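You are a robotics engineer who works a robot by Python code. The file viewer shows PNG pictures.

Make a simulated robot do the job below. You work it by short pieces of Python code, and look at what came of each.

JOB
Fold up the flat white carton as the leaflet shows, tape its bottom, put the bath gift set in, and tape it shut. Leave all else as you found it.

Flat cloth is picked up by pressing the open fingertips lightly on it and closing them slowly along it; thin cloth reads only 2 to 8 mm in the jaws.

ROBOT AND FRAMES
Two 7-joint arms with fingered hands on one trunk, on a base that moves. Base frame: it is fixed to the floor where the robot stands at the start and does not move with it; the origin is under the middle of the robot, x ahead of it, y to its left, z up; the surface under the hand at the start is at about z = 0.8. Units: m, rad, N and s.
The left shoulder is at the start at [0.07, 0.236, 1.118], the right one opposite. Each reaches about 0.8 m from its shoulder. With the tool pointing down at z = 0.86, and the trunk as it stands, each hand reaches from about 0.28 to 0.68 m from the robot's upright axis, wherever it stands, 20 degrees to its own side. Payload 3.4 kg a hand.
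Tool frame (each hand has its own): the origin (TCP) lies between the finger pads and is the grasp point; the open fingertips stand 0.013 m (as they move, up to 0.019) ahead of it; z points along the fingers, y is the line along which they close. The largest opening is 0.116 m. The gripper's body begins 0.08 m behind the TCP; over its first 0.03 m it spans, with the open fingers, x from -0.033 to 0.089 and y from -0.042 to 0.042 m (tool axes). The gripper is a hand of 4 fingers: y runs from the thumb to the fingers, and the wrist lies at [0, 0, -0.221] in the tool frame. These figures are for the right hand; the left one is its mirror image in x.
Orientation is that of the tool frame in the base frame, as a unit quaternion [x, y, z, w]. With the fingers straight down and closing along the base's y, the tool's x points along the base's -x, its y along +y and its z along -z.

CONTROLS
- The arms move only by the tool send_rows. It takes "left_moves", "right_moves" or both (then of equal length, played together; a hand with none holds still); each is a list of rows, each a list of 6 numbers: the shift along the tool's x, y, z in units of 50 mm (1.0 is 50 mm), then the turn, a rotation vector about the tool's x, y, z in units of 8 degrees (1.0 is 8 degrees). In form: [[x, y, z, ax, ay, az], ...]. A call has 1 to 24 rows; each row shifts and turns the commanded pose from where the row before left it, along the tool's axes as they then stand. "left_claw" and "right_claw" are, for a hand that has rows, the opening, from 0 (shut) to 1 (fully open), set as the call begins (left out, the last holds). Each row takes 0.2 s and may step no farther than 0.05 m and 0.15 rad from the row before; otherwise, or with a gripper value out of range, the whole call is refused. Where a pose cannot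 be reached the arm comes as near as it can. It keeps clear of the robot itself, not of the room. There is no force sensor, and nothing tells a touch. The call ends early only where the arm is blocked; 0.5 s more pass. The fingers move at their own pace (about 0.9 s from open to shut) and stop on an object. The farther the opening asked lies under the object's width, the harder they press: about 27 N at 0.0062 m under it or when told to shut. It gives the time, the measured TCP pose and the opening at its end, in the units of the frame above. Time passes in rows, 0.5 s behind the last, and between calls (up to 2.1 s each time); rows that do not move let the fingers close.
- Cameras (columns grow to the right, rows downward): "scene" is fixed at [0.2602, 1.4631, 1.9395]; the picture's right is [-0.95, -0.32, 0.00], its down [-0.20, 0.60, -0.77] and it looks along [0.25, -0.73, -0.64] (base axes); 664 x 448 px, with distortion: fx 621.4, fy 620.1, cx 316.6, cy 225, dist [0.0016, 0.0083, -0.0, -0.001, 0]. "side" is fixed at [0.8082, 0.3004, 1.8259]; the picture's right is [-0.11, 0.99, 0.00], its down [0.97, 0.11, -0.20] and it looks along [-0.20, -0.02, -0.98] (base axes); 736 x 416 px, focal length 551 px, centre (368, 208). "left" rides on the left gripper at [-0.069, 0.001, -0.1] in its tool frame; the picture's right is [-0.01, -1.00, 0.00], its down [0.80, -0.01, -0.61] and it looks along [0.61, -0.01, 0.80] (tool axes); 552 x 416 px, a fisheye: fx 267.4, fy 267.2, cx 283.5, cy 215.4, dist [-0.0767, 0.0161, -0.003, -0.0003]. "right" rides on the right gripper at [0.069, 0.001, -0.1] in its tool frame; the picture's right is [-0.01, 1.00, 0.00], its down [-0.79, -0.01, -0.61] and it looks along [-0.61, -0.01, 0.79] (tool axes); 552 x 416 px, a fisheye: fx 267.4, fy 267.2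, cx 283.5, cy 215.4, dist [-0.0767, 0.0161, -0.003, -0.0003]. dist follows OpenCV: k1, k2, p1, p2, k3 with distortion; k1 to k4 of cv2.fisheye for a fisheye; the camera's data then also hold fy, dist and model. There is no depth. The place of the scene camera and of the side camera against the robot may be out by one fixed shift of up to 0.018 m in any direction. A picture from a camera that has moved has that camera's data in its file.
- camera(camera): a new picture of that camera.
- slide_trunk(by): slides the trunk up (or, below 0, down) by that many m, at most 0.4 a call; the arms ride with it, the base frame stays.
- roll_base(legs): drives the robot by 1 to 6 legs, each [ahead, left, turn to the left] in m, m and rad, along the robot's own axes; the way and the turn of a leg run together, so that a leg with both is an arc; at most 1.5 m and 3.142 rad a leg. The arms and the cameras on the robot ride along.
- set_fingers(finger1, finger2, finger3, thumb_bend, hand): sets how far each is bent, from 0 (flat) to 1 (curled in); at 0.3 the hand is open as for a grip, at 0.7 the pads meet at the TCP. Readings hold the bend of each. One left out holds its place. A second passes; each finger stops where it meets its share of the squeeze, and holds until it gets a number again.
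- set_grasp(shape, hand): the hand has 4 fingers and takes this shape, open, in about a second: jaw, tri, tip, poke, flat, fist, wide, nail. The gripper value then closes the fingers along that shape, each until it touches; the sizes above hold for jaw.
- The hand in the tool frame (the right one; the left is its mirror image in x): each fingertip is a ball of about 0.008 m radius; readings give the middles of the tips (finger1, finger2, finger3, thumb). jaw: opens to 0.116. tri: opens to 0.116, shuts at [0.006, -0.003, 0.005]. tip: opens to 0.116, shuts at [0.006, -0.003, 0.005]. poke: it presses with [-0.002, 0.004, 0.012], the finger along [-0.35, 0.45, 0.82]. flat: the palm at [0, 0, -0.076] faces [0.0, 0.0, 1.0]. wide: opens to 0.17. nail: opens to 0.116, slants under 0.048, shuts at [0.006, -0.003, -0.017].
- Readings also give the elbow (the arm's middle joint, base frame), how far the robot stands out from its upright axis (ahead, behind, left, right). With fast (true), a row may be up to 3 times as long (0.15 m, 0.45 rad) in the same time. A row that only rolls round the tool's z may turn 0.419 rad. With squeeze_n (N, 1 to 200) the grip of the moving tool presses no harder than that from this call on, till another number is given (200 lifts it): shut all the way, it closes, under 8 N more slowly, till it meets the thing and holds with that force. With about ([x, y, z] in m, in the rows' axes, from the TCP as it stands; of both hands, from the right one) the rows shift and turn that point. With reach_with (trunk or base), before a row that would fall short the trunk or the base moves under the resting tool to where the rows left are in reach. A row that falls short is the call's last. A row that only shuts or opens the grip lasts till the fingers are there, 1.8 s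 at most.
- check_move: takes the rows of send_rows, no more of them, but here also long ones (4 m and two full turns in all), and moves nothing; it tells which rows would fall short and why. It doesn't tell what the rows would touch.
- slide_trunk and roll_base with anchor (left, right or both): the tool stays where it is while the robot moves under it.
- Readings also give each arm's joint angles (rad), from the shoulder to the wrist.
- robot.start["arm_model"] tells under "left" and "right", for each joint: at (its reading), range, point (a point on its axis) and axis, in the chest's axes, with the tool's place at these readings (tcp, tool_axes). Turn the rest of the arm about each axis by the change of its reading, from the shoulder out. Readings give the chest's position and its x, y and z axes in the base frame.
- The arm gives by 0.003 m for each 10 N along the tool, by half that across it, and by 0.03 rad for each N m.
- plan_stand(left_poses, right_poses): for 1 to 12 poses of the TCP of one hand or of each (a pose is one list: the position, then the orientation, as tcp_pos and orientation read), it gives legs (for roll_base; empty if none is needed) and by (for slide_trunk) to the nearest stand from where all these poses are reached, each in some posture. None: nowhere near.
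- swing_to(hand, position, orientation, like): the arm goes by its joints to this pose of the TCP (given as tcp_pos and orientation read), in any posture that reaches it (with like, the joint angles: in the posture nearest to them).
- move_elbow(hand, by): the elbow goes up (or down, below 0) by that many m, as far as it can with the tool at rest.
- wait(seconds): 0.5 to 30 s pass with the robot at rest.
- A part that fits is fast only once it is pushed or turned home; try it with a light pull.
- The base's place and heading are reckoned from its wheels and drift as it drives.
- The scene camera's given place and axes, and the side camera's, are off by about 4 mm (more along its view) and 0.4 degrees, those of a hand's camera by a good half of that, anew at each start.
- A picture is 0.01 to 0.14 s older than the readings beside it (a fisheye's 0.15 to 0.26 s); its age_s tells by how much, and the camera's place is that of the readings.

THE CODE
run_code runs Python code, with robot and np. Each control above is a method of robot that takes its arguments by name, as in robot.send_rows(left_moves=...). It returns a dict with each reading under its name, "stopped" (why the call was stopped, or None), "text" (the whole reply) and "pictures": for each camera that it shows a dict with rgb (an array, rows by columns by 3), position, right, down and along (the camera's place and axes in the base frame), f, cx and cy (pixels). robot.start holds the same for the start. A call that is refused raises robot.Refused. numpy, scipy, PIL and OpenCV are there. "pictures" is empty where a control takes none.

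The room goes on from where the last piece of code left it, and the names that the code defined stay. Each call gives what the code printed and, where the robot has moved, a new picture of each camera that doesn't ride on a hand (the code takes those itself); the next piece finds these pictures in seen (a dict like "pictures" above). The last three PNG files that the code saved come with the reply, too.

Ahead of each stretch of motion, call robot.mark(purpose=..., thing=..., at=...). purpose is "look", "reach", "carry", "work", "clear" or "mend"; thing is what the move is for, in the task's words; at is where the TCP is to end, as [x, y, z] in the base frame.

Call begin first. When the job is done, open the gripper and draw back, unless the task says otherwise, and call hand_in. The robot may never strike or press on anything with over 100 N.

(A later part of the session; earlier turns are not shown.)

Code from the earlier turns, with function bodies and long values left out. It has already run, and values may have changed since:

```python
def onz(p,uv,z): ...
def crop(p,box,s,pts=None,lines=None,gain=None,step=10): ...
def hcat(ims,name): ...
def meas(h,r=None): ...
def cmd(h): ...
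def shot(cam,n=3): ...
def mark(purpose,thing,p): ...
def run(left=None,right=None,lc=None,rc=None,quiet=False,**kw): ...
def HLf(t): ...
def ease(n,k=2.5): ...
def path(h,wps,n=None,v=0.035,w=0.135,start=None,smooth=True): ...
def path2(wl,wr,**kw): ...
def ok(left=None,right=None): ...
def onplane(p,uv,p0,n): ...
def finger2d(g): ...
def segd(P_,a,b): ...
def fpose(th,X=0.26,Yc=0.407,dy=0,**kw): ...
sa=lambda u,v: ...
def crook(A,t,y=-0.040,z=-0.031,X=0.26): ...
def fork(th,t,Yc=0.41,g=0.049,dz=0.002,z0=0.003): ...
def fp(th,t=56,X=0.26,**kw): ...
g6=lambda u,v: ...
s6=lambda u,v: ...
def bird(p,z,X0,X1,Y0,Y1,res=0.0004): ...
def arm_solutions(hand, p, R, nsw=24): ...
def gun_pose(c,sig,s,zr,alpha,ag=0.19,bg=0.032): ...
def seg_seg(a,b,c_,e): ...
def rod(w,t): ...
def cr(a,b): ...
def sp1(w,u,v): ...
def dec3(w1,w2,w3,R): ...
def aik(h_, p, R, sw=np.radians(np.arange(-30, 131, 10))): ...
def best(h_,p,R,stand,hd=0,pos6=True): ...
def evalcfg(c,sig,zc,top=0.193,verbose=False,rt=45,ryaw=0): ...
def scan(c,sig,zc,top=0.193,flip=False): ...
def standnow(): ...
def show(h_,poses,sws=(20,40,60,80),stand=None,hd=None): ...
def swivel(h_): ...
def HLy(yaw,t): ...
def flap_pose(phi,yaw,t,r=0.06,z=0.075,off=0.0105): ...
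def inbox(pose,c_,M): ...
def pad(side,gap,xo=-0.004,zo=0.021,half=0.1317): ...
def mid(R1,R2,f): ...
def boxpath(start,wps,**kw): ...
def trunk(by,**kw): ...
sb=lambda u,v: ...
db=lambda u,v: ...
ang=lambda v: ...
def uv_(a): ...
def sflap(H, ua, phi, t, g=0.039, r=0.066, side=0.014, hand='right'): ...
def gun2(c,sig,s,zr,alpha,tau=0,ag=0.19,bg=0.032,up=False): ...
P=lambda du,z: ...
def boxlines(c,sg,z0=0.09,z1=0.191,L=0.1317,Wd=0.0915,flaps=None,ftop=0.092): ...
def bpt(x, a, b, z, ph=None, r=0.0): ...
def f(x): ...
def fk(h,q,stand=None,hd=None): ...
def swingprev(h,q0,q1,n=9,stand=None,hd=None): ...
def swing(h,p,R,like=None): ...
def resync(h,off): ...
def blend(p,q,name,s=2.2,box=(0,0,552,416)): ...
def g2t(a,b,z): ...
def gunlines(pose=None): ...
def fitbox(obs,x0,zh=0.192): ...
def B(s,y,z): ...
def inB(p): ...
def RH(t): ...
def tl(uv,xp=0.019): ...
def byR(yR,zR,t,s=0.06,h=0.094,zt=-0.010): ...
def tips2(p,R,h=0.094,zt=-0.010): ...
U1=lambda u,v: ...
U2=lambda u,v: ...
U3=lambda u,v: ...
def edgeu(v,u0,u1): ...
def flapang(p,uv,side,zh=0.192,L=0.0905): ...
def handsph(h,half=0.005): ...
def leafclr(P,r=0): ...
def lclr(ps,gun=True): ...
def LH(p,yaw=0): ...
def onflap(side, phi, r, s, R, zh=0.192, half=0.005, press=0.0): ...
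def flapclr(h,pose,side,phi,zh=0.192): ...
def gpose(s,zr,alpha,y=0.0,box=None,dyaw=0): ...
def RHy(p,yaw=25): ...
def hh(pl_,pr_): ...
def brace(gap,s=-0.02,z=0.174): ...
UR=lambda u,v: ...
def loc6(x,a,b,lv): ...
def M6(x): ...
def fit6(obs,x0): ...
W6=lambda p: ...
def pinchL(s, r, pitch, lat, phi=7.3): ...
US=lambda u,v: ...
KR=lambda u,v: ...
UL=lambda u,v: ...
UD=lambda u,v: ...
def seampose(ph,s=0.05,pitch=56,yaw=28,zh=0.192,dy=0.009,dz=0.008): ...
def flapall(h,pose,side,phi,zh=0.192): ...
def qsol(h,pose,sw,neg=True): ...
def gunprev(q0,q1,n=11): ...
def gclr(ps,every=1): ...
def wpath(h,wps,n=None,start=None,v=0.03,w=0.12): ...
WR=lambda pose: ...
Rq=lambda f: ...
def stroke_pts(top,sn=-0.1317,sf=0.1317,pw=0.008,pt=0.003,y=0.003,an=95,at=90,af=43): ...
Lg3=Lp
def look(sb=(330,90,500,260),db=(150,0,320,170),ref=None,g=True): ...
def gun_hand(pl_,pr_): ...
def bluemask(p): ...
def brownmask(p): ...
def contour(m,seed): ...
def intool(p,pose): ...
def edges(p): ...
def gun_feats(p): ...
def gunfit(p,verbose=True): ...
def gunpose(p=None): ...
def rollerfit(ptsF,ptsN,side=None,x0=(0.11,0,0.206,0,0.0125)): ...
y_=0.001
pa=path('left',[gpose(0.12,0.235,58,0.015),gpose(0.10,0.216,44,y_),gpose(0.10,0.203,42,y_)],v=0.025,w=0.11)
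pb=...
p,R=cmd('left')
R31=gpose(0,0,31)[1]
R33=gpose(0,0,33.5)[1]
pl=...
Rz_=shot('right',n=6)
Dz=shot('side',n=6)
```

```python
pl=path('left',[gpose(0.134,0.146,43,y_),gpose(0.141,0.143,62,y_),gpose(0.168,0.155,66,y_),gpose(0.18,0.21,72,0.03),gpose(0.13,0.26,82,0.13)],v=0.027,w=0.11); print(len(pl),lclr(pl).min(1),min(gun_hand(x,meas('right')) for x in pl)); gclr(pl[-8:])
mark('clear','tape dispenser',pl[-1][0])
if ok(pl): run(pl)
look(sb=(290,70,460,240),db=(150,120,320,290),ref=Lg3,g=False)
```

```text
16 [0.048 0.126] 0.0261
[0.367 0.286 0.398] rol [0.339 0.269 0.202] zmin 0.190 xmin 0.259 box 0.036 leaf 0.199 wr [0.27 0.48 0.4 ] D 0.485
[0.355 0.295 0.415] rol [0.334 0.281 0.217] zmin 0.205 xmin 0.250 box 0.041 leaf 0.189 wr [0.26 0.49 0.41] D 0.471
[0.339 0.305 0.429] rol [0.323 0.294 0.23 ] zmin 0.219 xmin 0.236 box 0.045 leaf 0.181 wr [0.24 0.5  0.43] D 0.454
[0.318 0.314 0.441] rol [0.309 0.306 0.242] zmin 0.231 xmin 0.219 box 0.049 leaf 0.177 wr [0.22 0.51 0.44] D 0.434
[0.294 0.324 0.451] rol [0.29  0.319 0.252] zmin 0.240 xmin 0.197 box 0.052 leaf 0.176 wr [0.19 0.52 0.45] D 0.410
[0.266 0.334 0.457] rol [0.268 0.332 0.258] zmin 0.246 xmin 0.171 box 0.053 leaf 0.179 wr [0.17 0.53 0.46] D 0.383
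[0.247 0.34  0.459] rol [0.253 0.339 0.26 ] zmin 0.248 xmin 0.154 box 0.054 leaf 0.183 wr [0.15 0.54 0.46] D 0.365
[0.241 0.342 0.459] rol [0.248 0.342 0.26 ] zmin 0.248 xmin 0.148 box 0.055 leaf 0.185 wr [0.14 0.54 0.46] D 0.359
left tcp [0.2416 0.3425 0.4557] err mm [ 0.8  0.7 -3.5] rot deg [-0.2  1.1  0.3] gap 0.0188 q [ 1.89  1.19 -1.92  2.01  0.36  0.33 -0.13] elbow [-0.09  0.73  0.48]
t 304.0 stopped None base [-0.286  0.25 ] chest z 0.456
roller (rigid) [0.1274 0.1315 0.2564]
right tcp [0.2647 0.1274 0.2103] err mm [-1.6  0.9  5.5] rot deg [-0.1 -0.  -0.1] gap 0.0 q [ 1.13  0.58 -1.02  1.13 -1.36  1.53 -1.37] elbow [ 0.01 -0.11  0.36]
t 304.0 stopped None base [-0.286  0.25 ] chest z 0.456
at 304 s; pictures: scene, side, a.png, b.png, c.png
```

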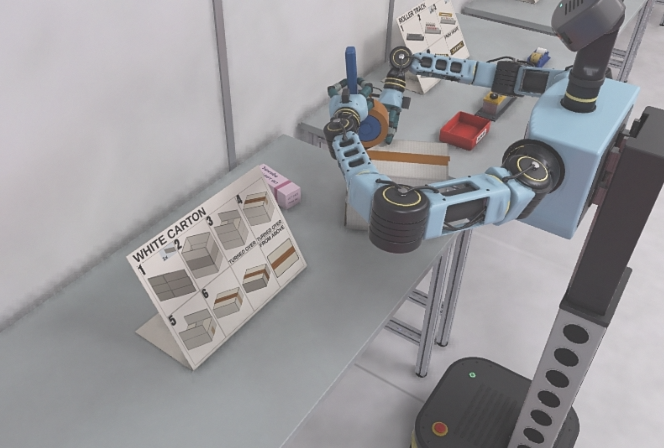

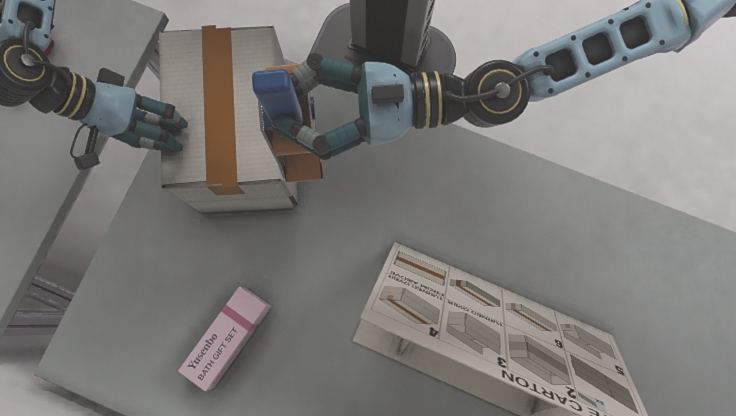

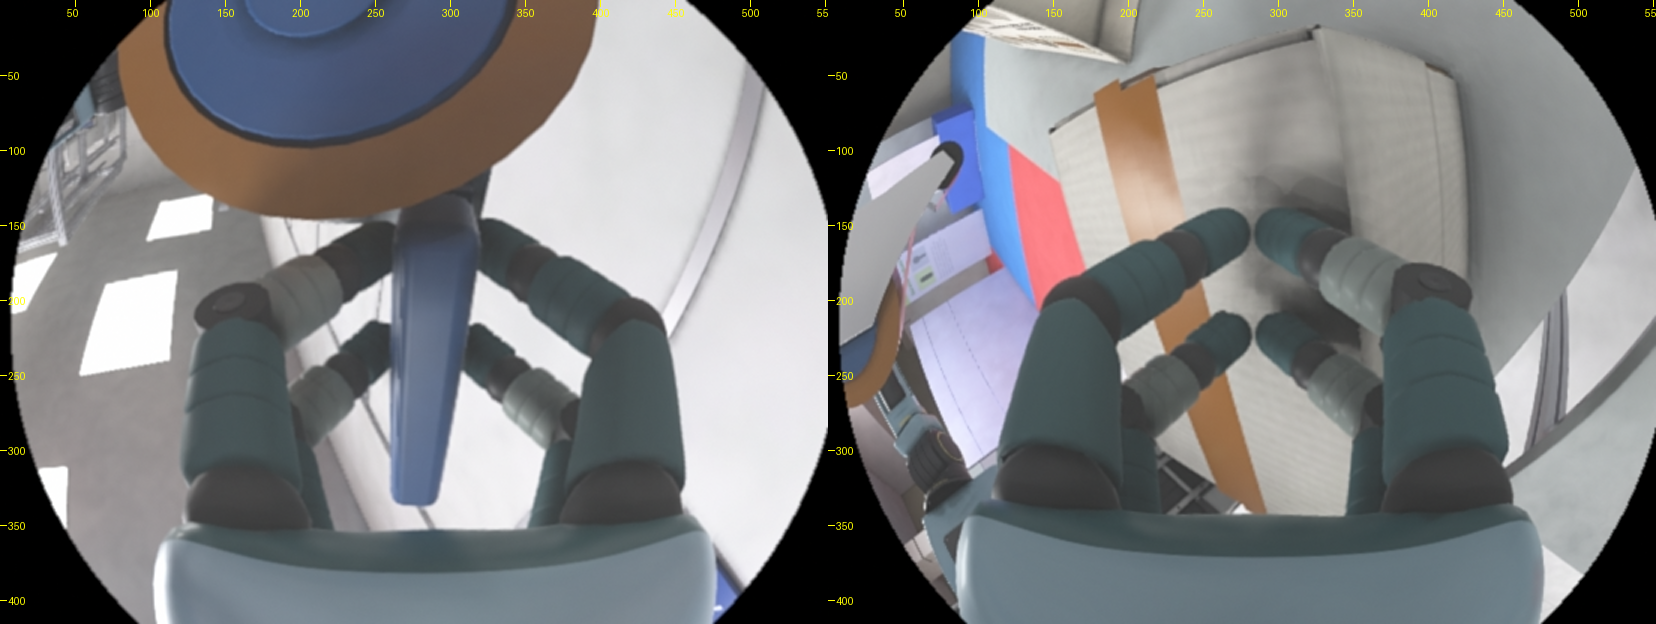

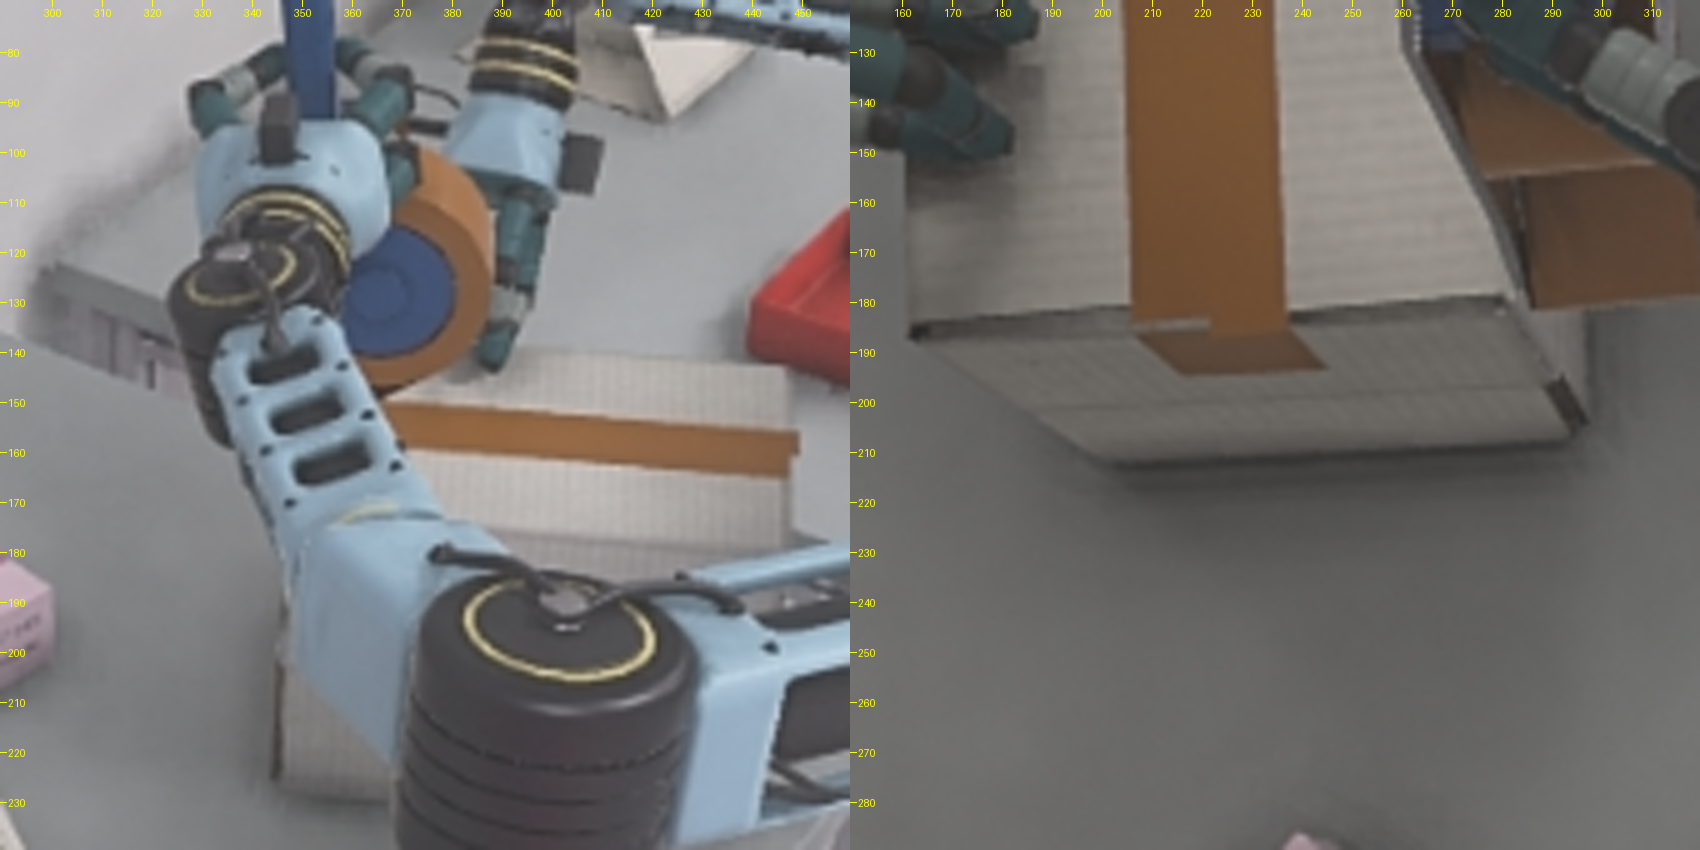

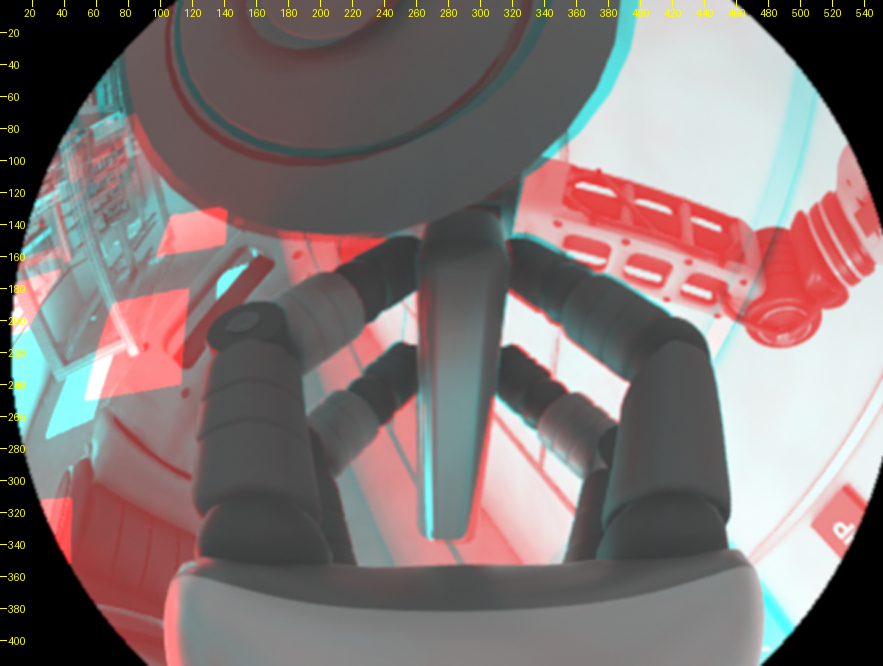

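```python
def gp2(s,z,a,tw,y=0.001): return gpose(s,z,a,y)[0],gpose(s,z,a+tw,y)[1]
pa=wpath('left',[WR(gpose(0.0,0.25,88,0.03)),WR(gpose(-0.13,0.245,93,0.0)),WR(gpose(-0.172,0.205,96,0.001)),WR(gpose(-0.165,0.15,97,0.001))],v=0.035)
pb=[gp2(-0.152,0.145,97,0),gp2(-0.145,0.143,97,3),gp2(-0.143,0.143,97,8),gp2(-0.142,0.143,97,12)]
pl=pa+pb; print(len(pl),min(gun_hand(x,meas('right')) for x in pl)); gclr(pa); print(ok(pl)); show('left',pl[::3],sws=(40,70,100))
```

```text
20 0.0477
[0.238 0.335 0.459] rol [0.246 0.336 0.26 ] zmin 0.248 xmin 0.146 box 0.054 leaf 0.190 wr [0.14 0.53 0.46] D 0.360
[0.231 0.315 0.457] rol [0.24  0.317 0.258] zmin 0.247 xmin 0.139 box 0.053 leaf 0.206 wr [0.13 0.51 0.46] D 0.350
[0.217 0.284 0.455] rol [0.23  0.287 0.256] zmin 0.245 xmin 0.126 box 0.051 leaf 0.234 wr [0.12 0.48 0.46] D 0.335
[0.201 0.254 0.453] rol [0.217 0.259 0.254] zmin 0.243 xmin 0.111 box 0.049 leaf 0.262 wr [0.1  0.45 0.45] D 0.321
[0.183 0.226 0.451] rol [0.203 0.233 0.253] zmin 0.241 xmin 0.095 box 0.047 leaf 0.290 wr [0.08 0.42 0.45] D 0.308
[0.163 0.2   0.449] rol [0.187 0.208 0.251] zmin 0.239 xmin 0.077 box 0.045 leaf 0.317 wr [0.06 0.4  0.45] D 0.296
[0.143 0.176 0.447] rol [0.169 0.186 0.25 ] zmin 0.238 xmin 0.058 box 0.044 leaf 0.344 wr [0.04 0.37 0.45] D 0.285
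[0.118 0.152 0.445] rol [0.148 0.164 0.249] zmin 0.237 xmin 0.035 box 0.043 leaf 0.372 wr [0.02 0.35 0.45] D 0.273
[0.091 0.13  0.444] rol [0.124 0.143 0.248] zmin 0.237 xmin 0.009 box 0.043 leaf 0.401 wr [-0.01  0.33  0.44] D 0.263
[0.062 0.11  0.443] rol [0.099 0.125 0.247] zmin 0.236 xmin -0.018 box 0.042 leaf 0.428 wr [-0.04  0.31  0.44] D 0.255
[0.036 0.093 0.44 ] rol [0.076 0.11  0.245] zmin 0.234 xmin -0.043 box 0.040 leaf 0.452 wr [-0.06  0.29  0.44] D 0.249
[0.007 0.079 0.427] rol [0.051 0.098 0.233] zmin 0.222 xmin -0.070 box 0.034 leaf 0.471 wr [-0.09  0.28  0.43] D 0.246
[-0.014  0.069  0.4  ] rol [0.035 0.091 0.208] zmin 0.196 xmin -0.088 box 0.031 leaf 0.477 wr [-0.11  0.27  0.4 ] D 0.250
[-0.013  0.07   0.37 ] rol [0.038 0.092 0.179] zmin 0.167 xmin -0.087 box 0.026 leaf 0.467 wr [-0.11  0.27  0.37] D 0.258
[-0.012  0.07   0.349] rol [0.041 0.094 0.158] zmin 0.146 xmin -0.084 box 0.023 leaf 0.458 wr [-0.11  0.27  0.35] D 0.266
[-0.011  0.071  0.341] rol [0.042 0.094 0.15 ] zmin 0.138 xmin -0.083 box 0.021 leaf 0.454 wr [-0.11  0.27  0.34] D 0.269
True
[0.238 0.335 0.459] 40:(2.0|1.7 -0.8 -2.0) 40:(2.0|-1.4 0.8 1.1) 70:(2.0|2.3 -0.4 -2.3) 70:(2.0|-0.9 0.4 0.9) 100:(2.0|-2.6 -0.3 2.9) 100:(2.0|0.5 0.3 -0.3)
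[0.201 0.254 0.453] 40:(2.2|1.3 -0.7 -1.7) 40:(2.2|-1.8 0.7 1.4) 70:(2.2|1.5 -0.3 -1.6) 70:(2.2|-1.7 0.3 1.6) 100:(2.2|-1.5 -0.2 1.7) 100:(2.2|1.7 0.2 -1.5)
[0.143 0.176 0.447] 40:(2.3|0.8 -0.7 -1.4) 40:(2.3|-2.3 0.7 1.8) 70:(2.3|0.5 -0.4 -0.7) 70:(2.3|-2.7 0.4 2.4) 100:(2.3|-0.4 -0.4 0.5) 100:(2.3|2.8 0.4 -2.7)
[0.062 0.11  0.443] 40:(2.4|0.3 -0.9 -1.1) 70:(2.4|0.1 -0.8 -0.4) 100:(2.4|-0.2 -0.8 0.2)
[-0.014  0.069  0.4  ] 40:(2.5|-0.2 -1.0 -0.9) 70:(2.5|-0.3 -1.1 -0.3) 100:(2.5|-0.2 -1.2 0.2)
[-0.011  0.071  0.341] 40:(2.4|-0.4 -0.8 -0.7) 40:(2.4|2.7 0.8 2.4) 70:(2.4|-0.5 -1.0 -0.2) 70:(2.4|2.6 1.0 2.9) 100:(2.4|-0.5 -1.2 0.2) 100:(2.4|2.7 1.2 -2.9)
[0.009 0.081 0.334] 40:(2.4|-0.4 -0.7 -0.9) 40:(2.4|2.8 0.7 2.2) 70:(2.4|-0.5 -0.9 -0.3) 70:(2.4|2.6 0.9 2.8) 100:(2.4|-0.5 -1.1 0.1)
at 304 s; pictures: scene, side
```

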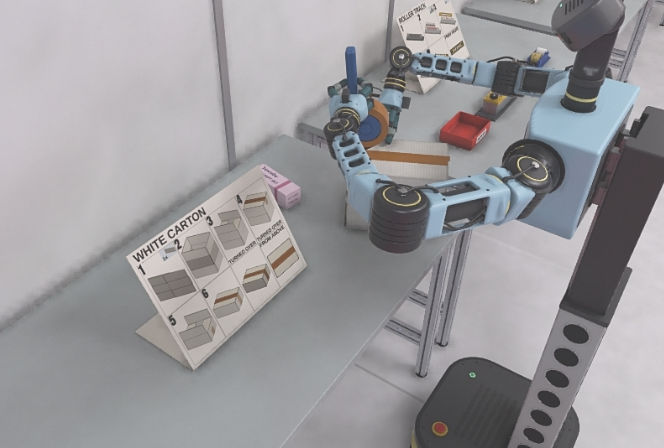

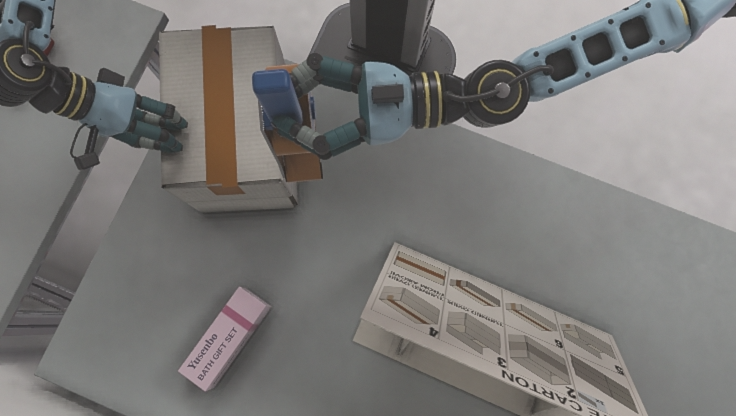

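```python
mark('mend','tape on the near end wall of the carton',pb[-1][0]); run(pa)
look(ref=Lg3,g=True); print(ok(pb))
```

```text
left tcp [-0.012   0.0703  0.3401] err mm [-1.3 -0.6 -0.8] rot deg [0.1 0.4 0.1] gap 0.0187 q [ 0.94  0.32 -1.69  2.39 -0.48 -0.94 -0.39] elbow [0.   0.55 0.29]
t 307.8 stopped None base [-0.286  0.25 ] chest z 0.455
roller (rigid) [-0.1677  0.002   0.1489]
right tcp [0.2649 0.1268 0.2098] err mm [-1.5  0.3  5. ] rot deg [ 0.1 -0.   0. ] gap 0.0 q [ 1.13  0.58 -1.02  1.13 -1.36  1.53 -1.37] elbow [ 0.01 -0.11  0.36]
t 307.8 stopped None base [-0.286  0.25 ] chest z 0.455
True
at 308 s; pictures: scene, side, a.png, b.png, c.png
```

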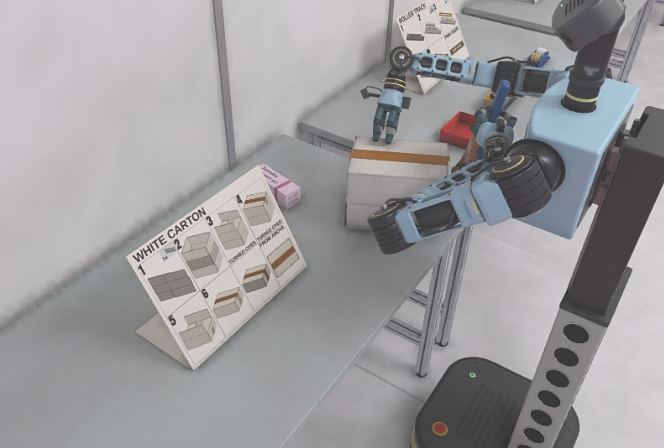

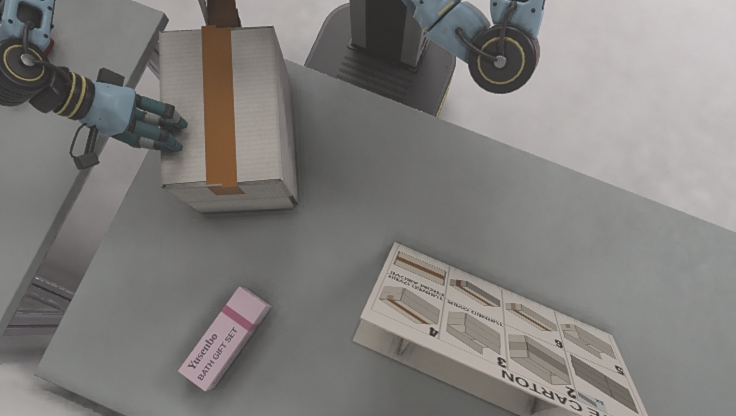

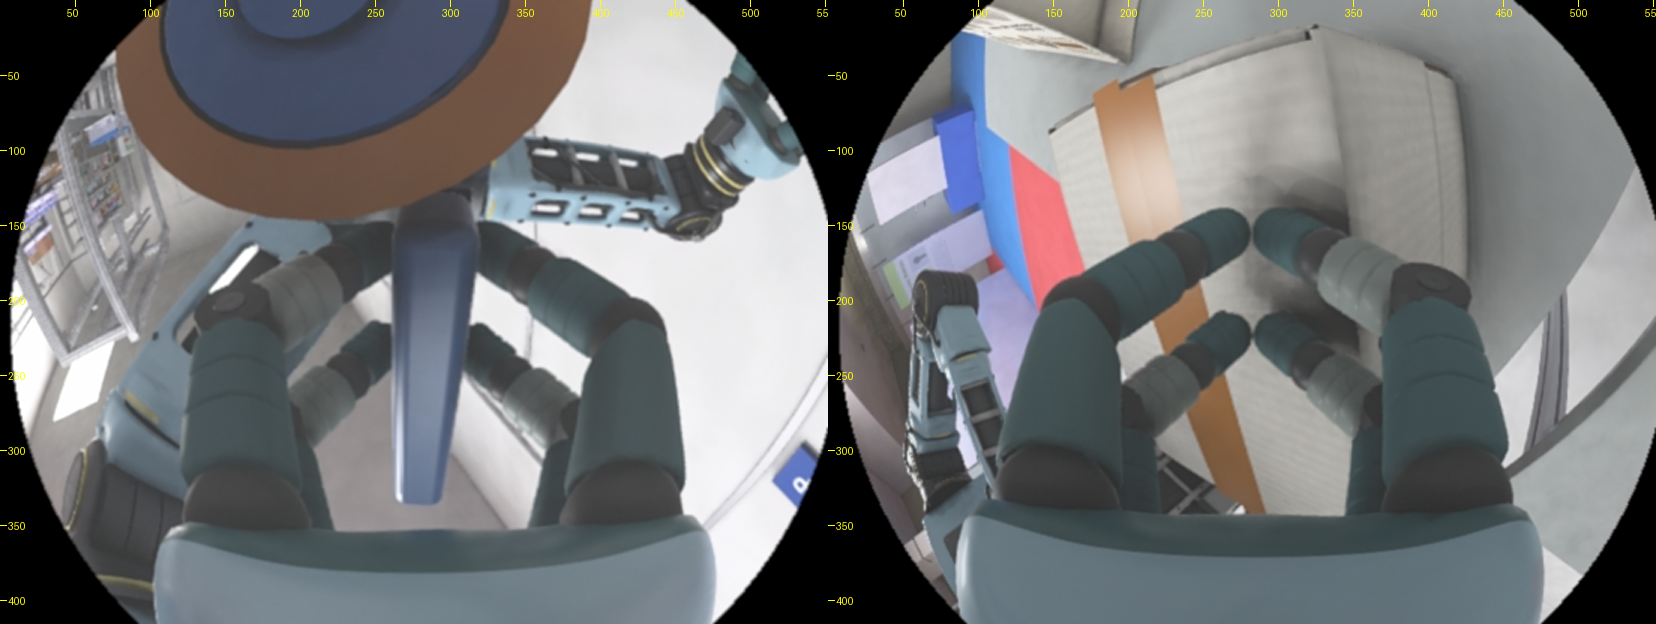

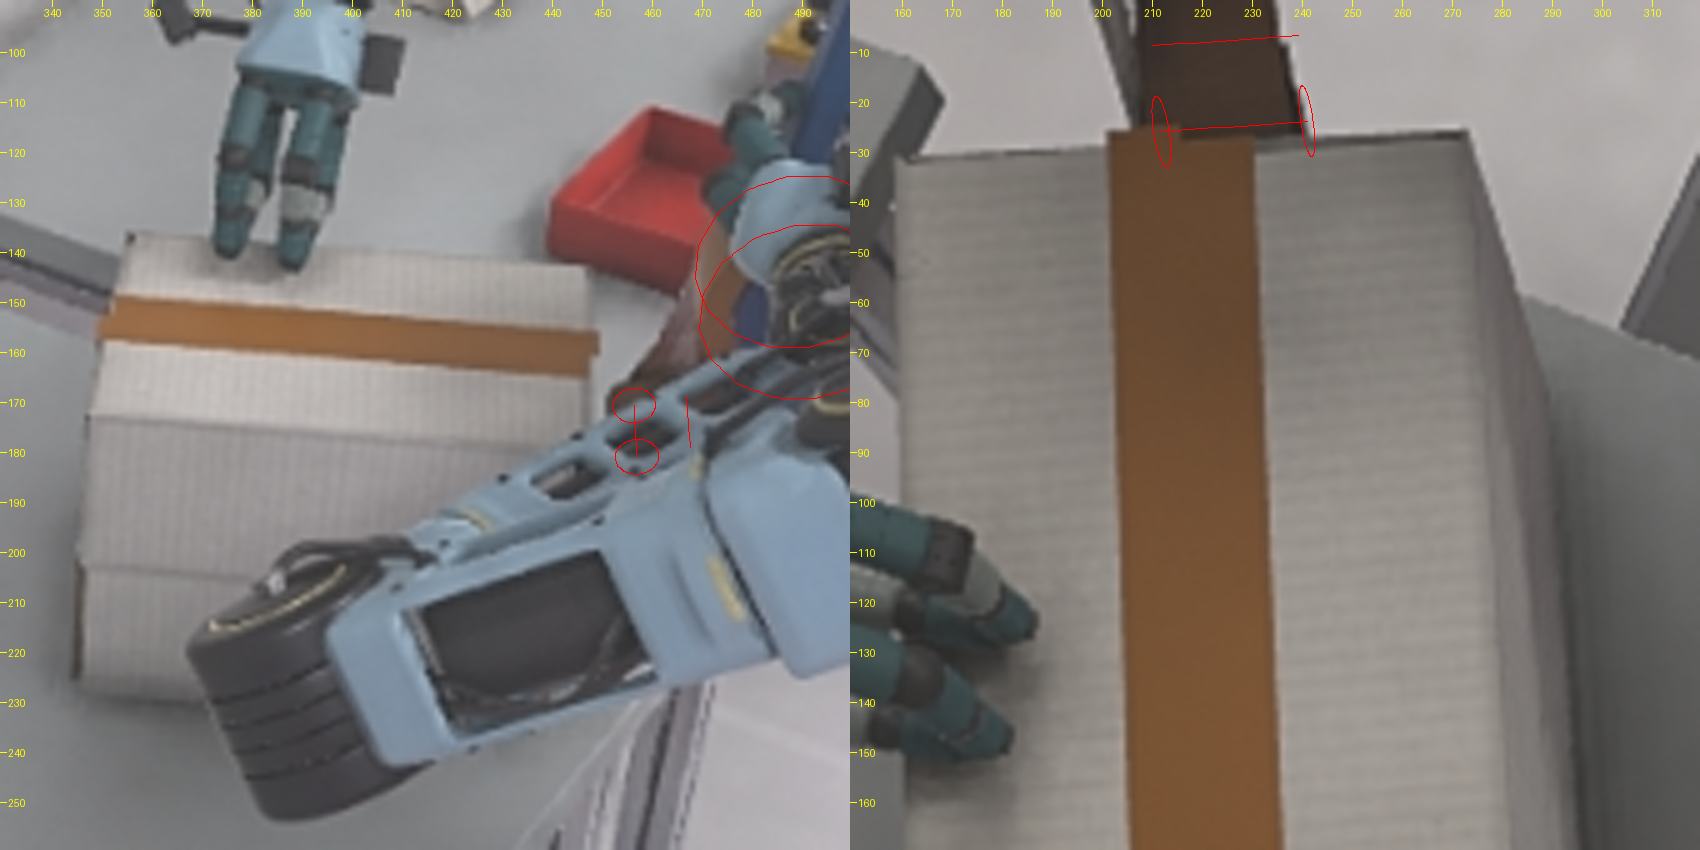

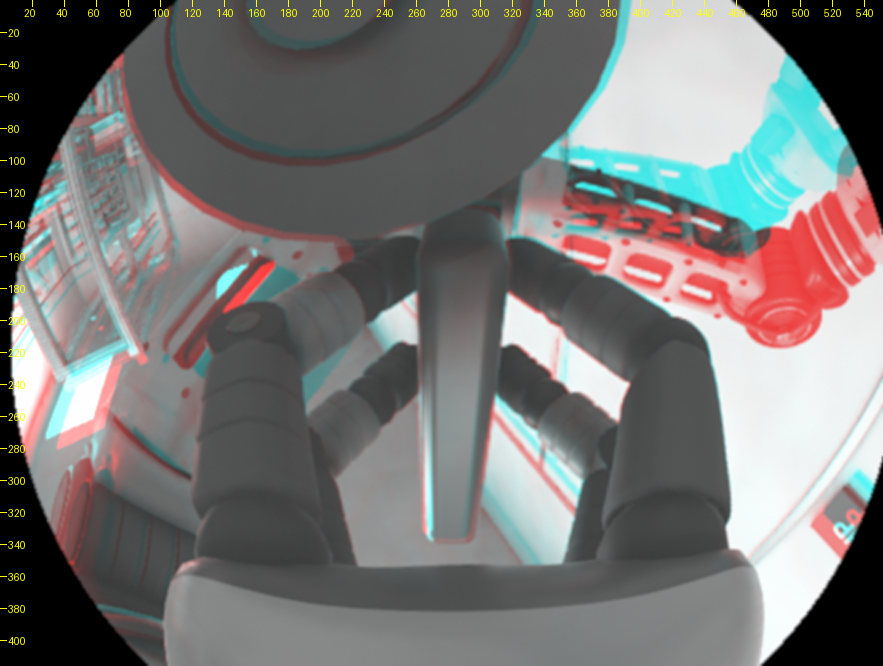

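```python
y_=-0.002
pb=[gp2(-0.156,0.146,97,0,y_),gp2(-0.146,0.143,97,2,y_),gp2(-0.143,0.143,97,7,y_),gp2(-0.142,0.143,97,11,y_),gp2(-0.142,0.147,97,12,y_),gp2(-0.142,0.156,97,12,y_),gp2(-0.142,0.165,97,12,y_),gp2(-0.142,0.17,97,12,y_)]
q,Q=cmd('right'); pr=[(q+[0,0,-0.0008],Q),(q+[0,0,-0.0015],Q)]
if ok(pb): run(pb,pr)
look(ref=Lg3,g=False)
```

```text
left tcp [0.0087 0.0767 0.3598] err mm [-2.5 -1.9 -1.1] rot deg [-0.9  2.6 -0.2] gap 0.0157 q [ 1.08  0.36 -1.67  2.4  -0.39 -0.92 -0.48] elbow [0.01 0.56 0.33]
right tcp [0.2667 0.1262 0.2092] err mm [ 0.3 -0.3  5.9] rot deg [ 0.2 -0.2 -0.2] gap 0.0 q [ 1.13  0.57 -1.02  1.13 -1.36  1.53 -1.38] elbow [ 0.02 -0.11  0.36]
t 310.1 stopped None base [-0.286  0.25 ] chest z 0.456
roller (rigid) [-0.1152 -0.0016  0.1806]
right tcp [0.2667 0.1262 0.2092] err mm [ 0.3 -0.3  5.9] rot deg [ 0.2 -0.2 -0.2] gap 0.0 q [ 1.13  0.57 -1.02  1.13 -1.36  1.53 -1.38] elbow [ 0.02 -0.11  0.36]
t 310.1 stopped None base [-0.286  0.25 ] chest z 0.456
at 310 s; pictures: scene, side, a.png, b.png, c.png
```

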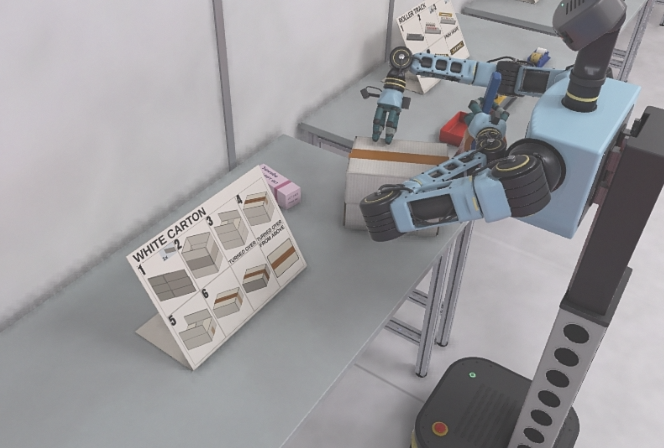

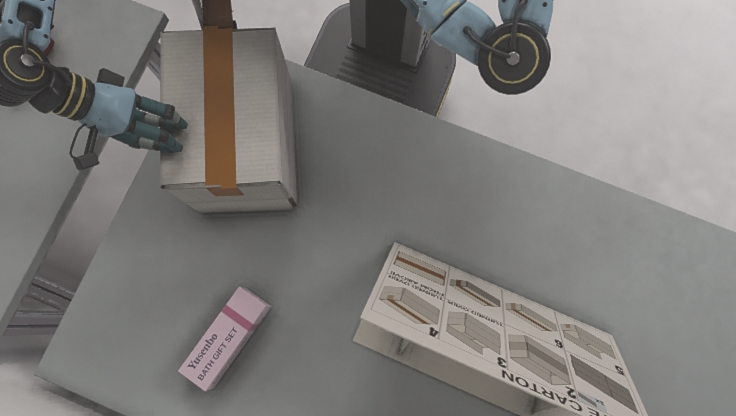

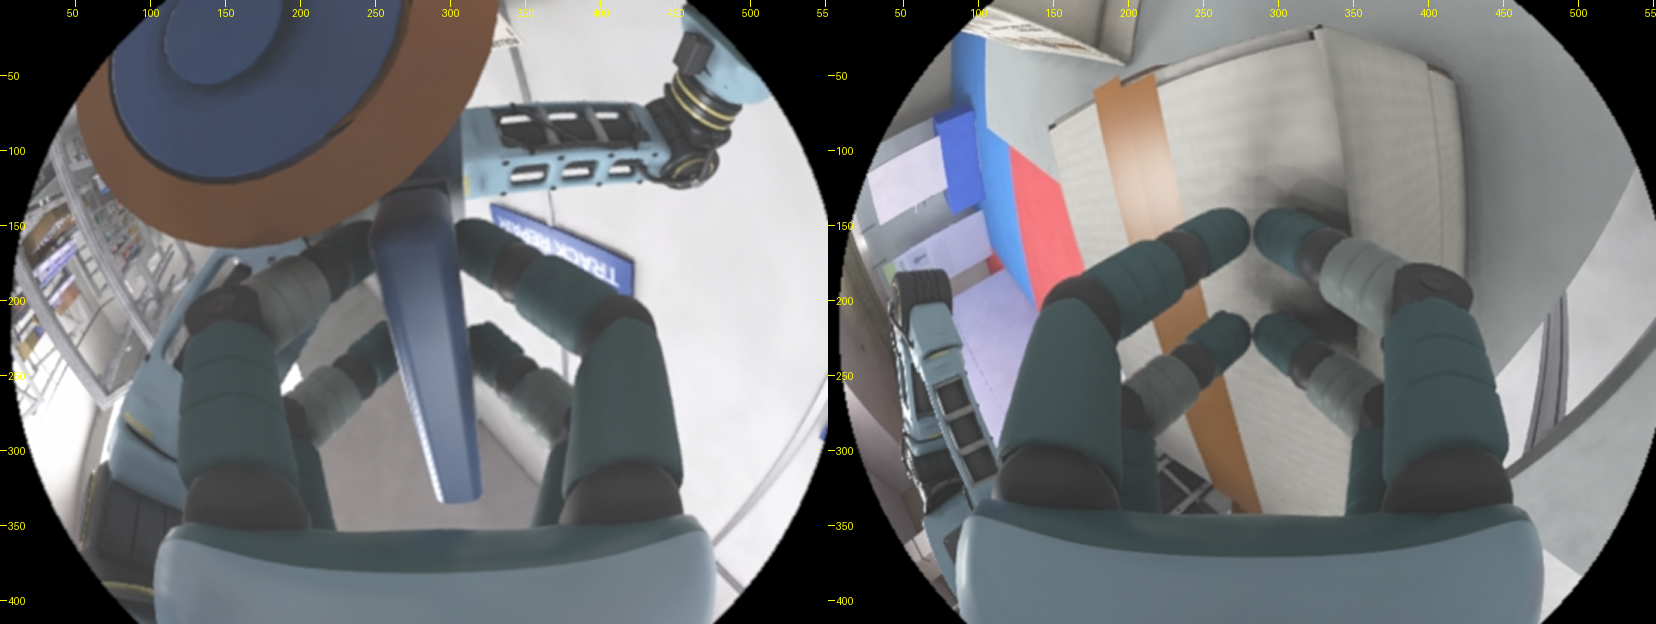

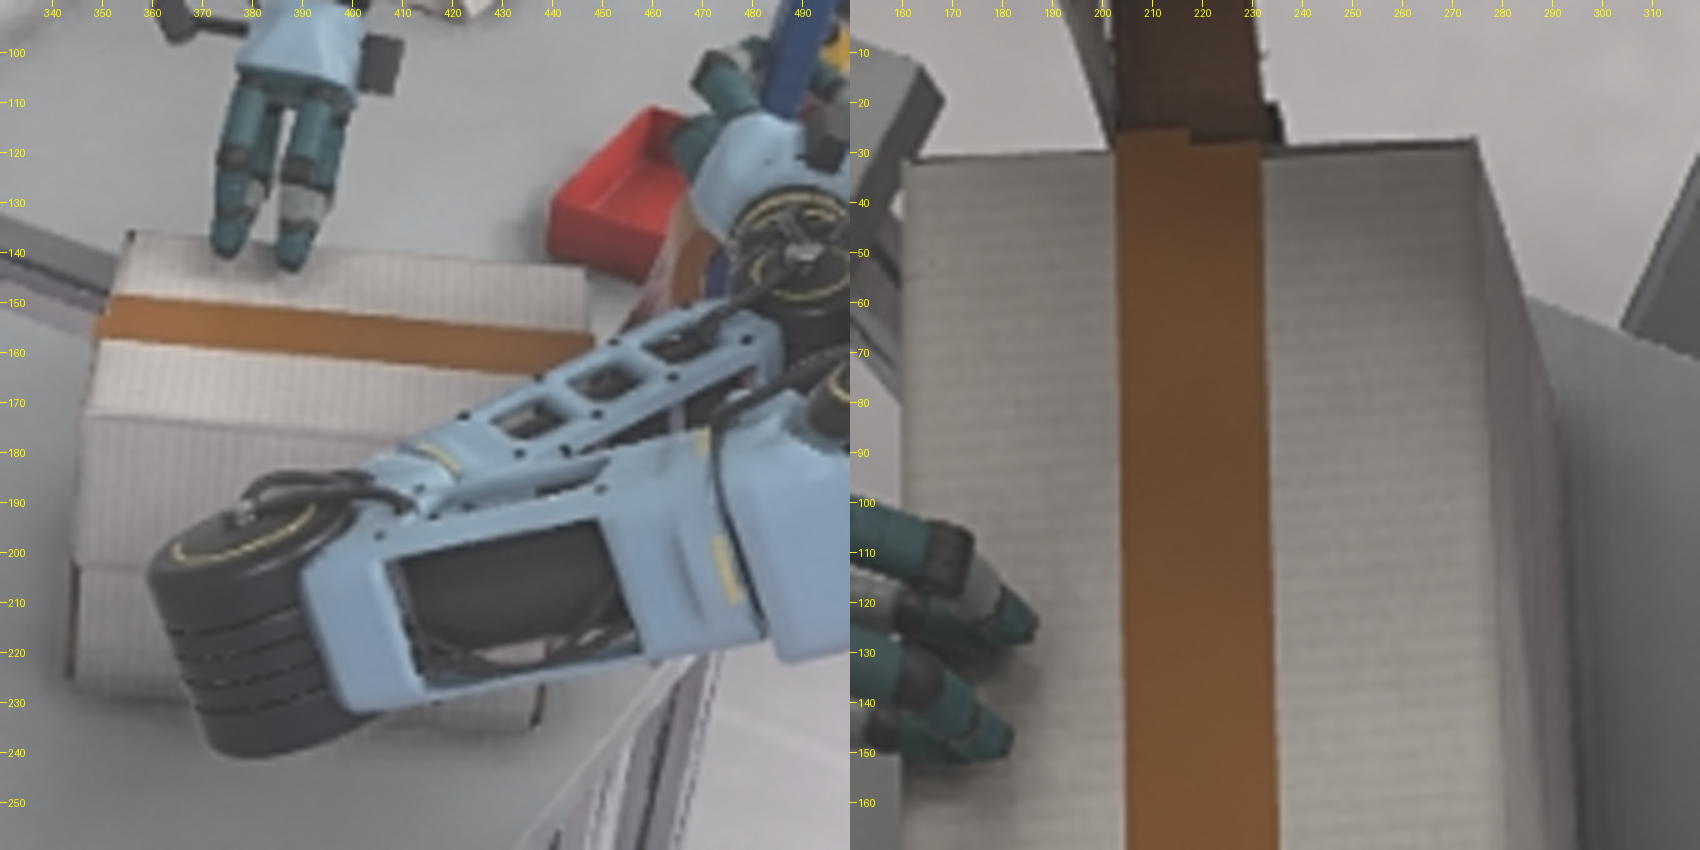

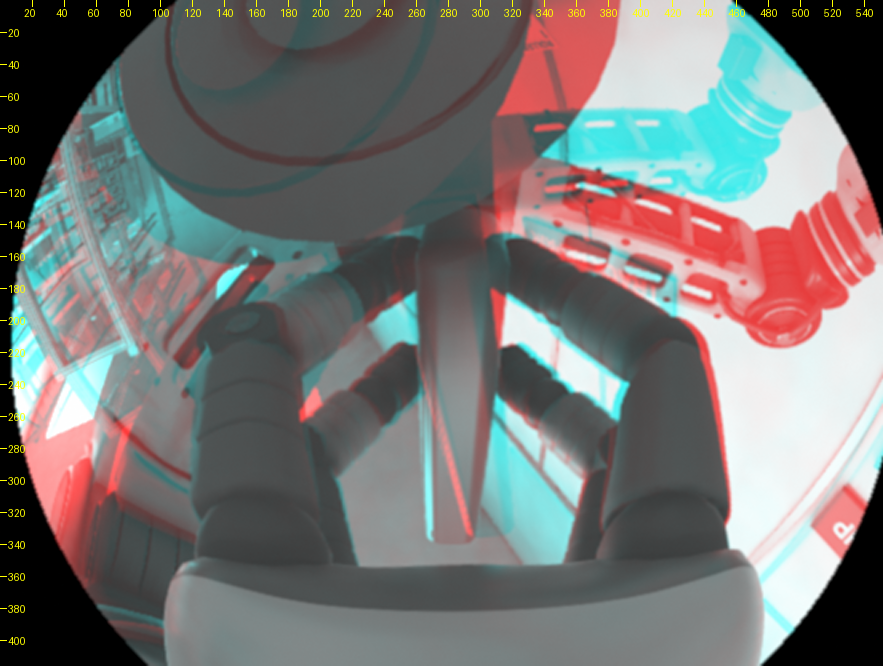

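```python
pl=[gp2(-0.143,0.174,97,9,y_),gp2(-0.145,0.18,97,4,y_),gp2(-0.152,0.19,96.5,0.5,y_),gp2(-0.157,0.21,96,0,y_),gp2(-0.152,0.232,95,0,y_),gp2(-0.135,0.246,94,0,y_),gp2(-0.11,0.25,93,0,0.0),gp2(-0.09,0.25,92,0,0.004),gp2(-0.08,0.25,91.5,0,0.006)]
mark('clear','tape dispenser',pl[-1][0])
if ok(pl): run(pl)
look(ref=Lg3,g=False)
```

```text
left tcp [0.0796 0.1215 0.4443] err mm [ 0.  -0.4 -1.2] rot deg [0.  0.1 0.1] gap 0.0168 q [ 1.18  0.57 -1.32  2.43  0.12 -0.73 -0.43] elbow [0.02 0.61 0.37]
t 312.5 stopped None base [-0.286  0.25 ] chest z 0.457
roller (rigid) [-0.0805  0.0061  0.2487]
right tcp [0.2667 0.1261 0.2094] err mm [ 0.3 -0.4  6.1] rot deg [-0.  -0.3 -0.4] gap 0.0 q [ 1.13  0.58 -1.02  1.13 -1.36  1.52 -1.37] elbow [ 0.01 -0.11  0.37]
t 312.5 stopped None base [-0.286  0.25 ] chest z 0.457
at 313 s; pictures: scene, side, a.png, b.png, c.png
```

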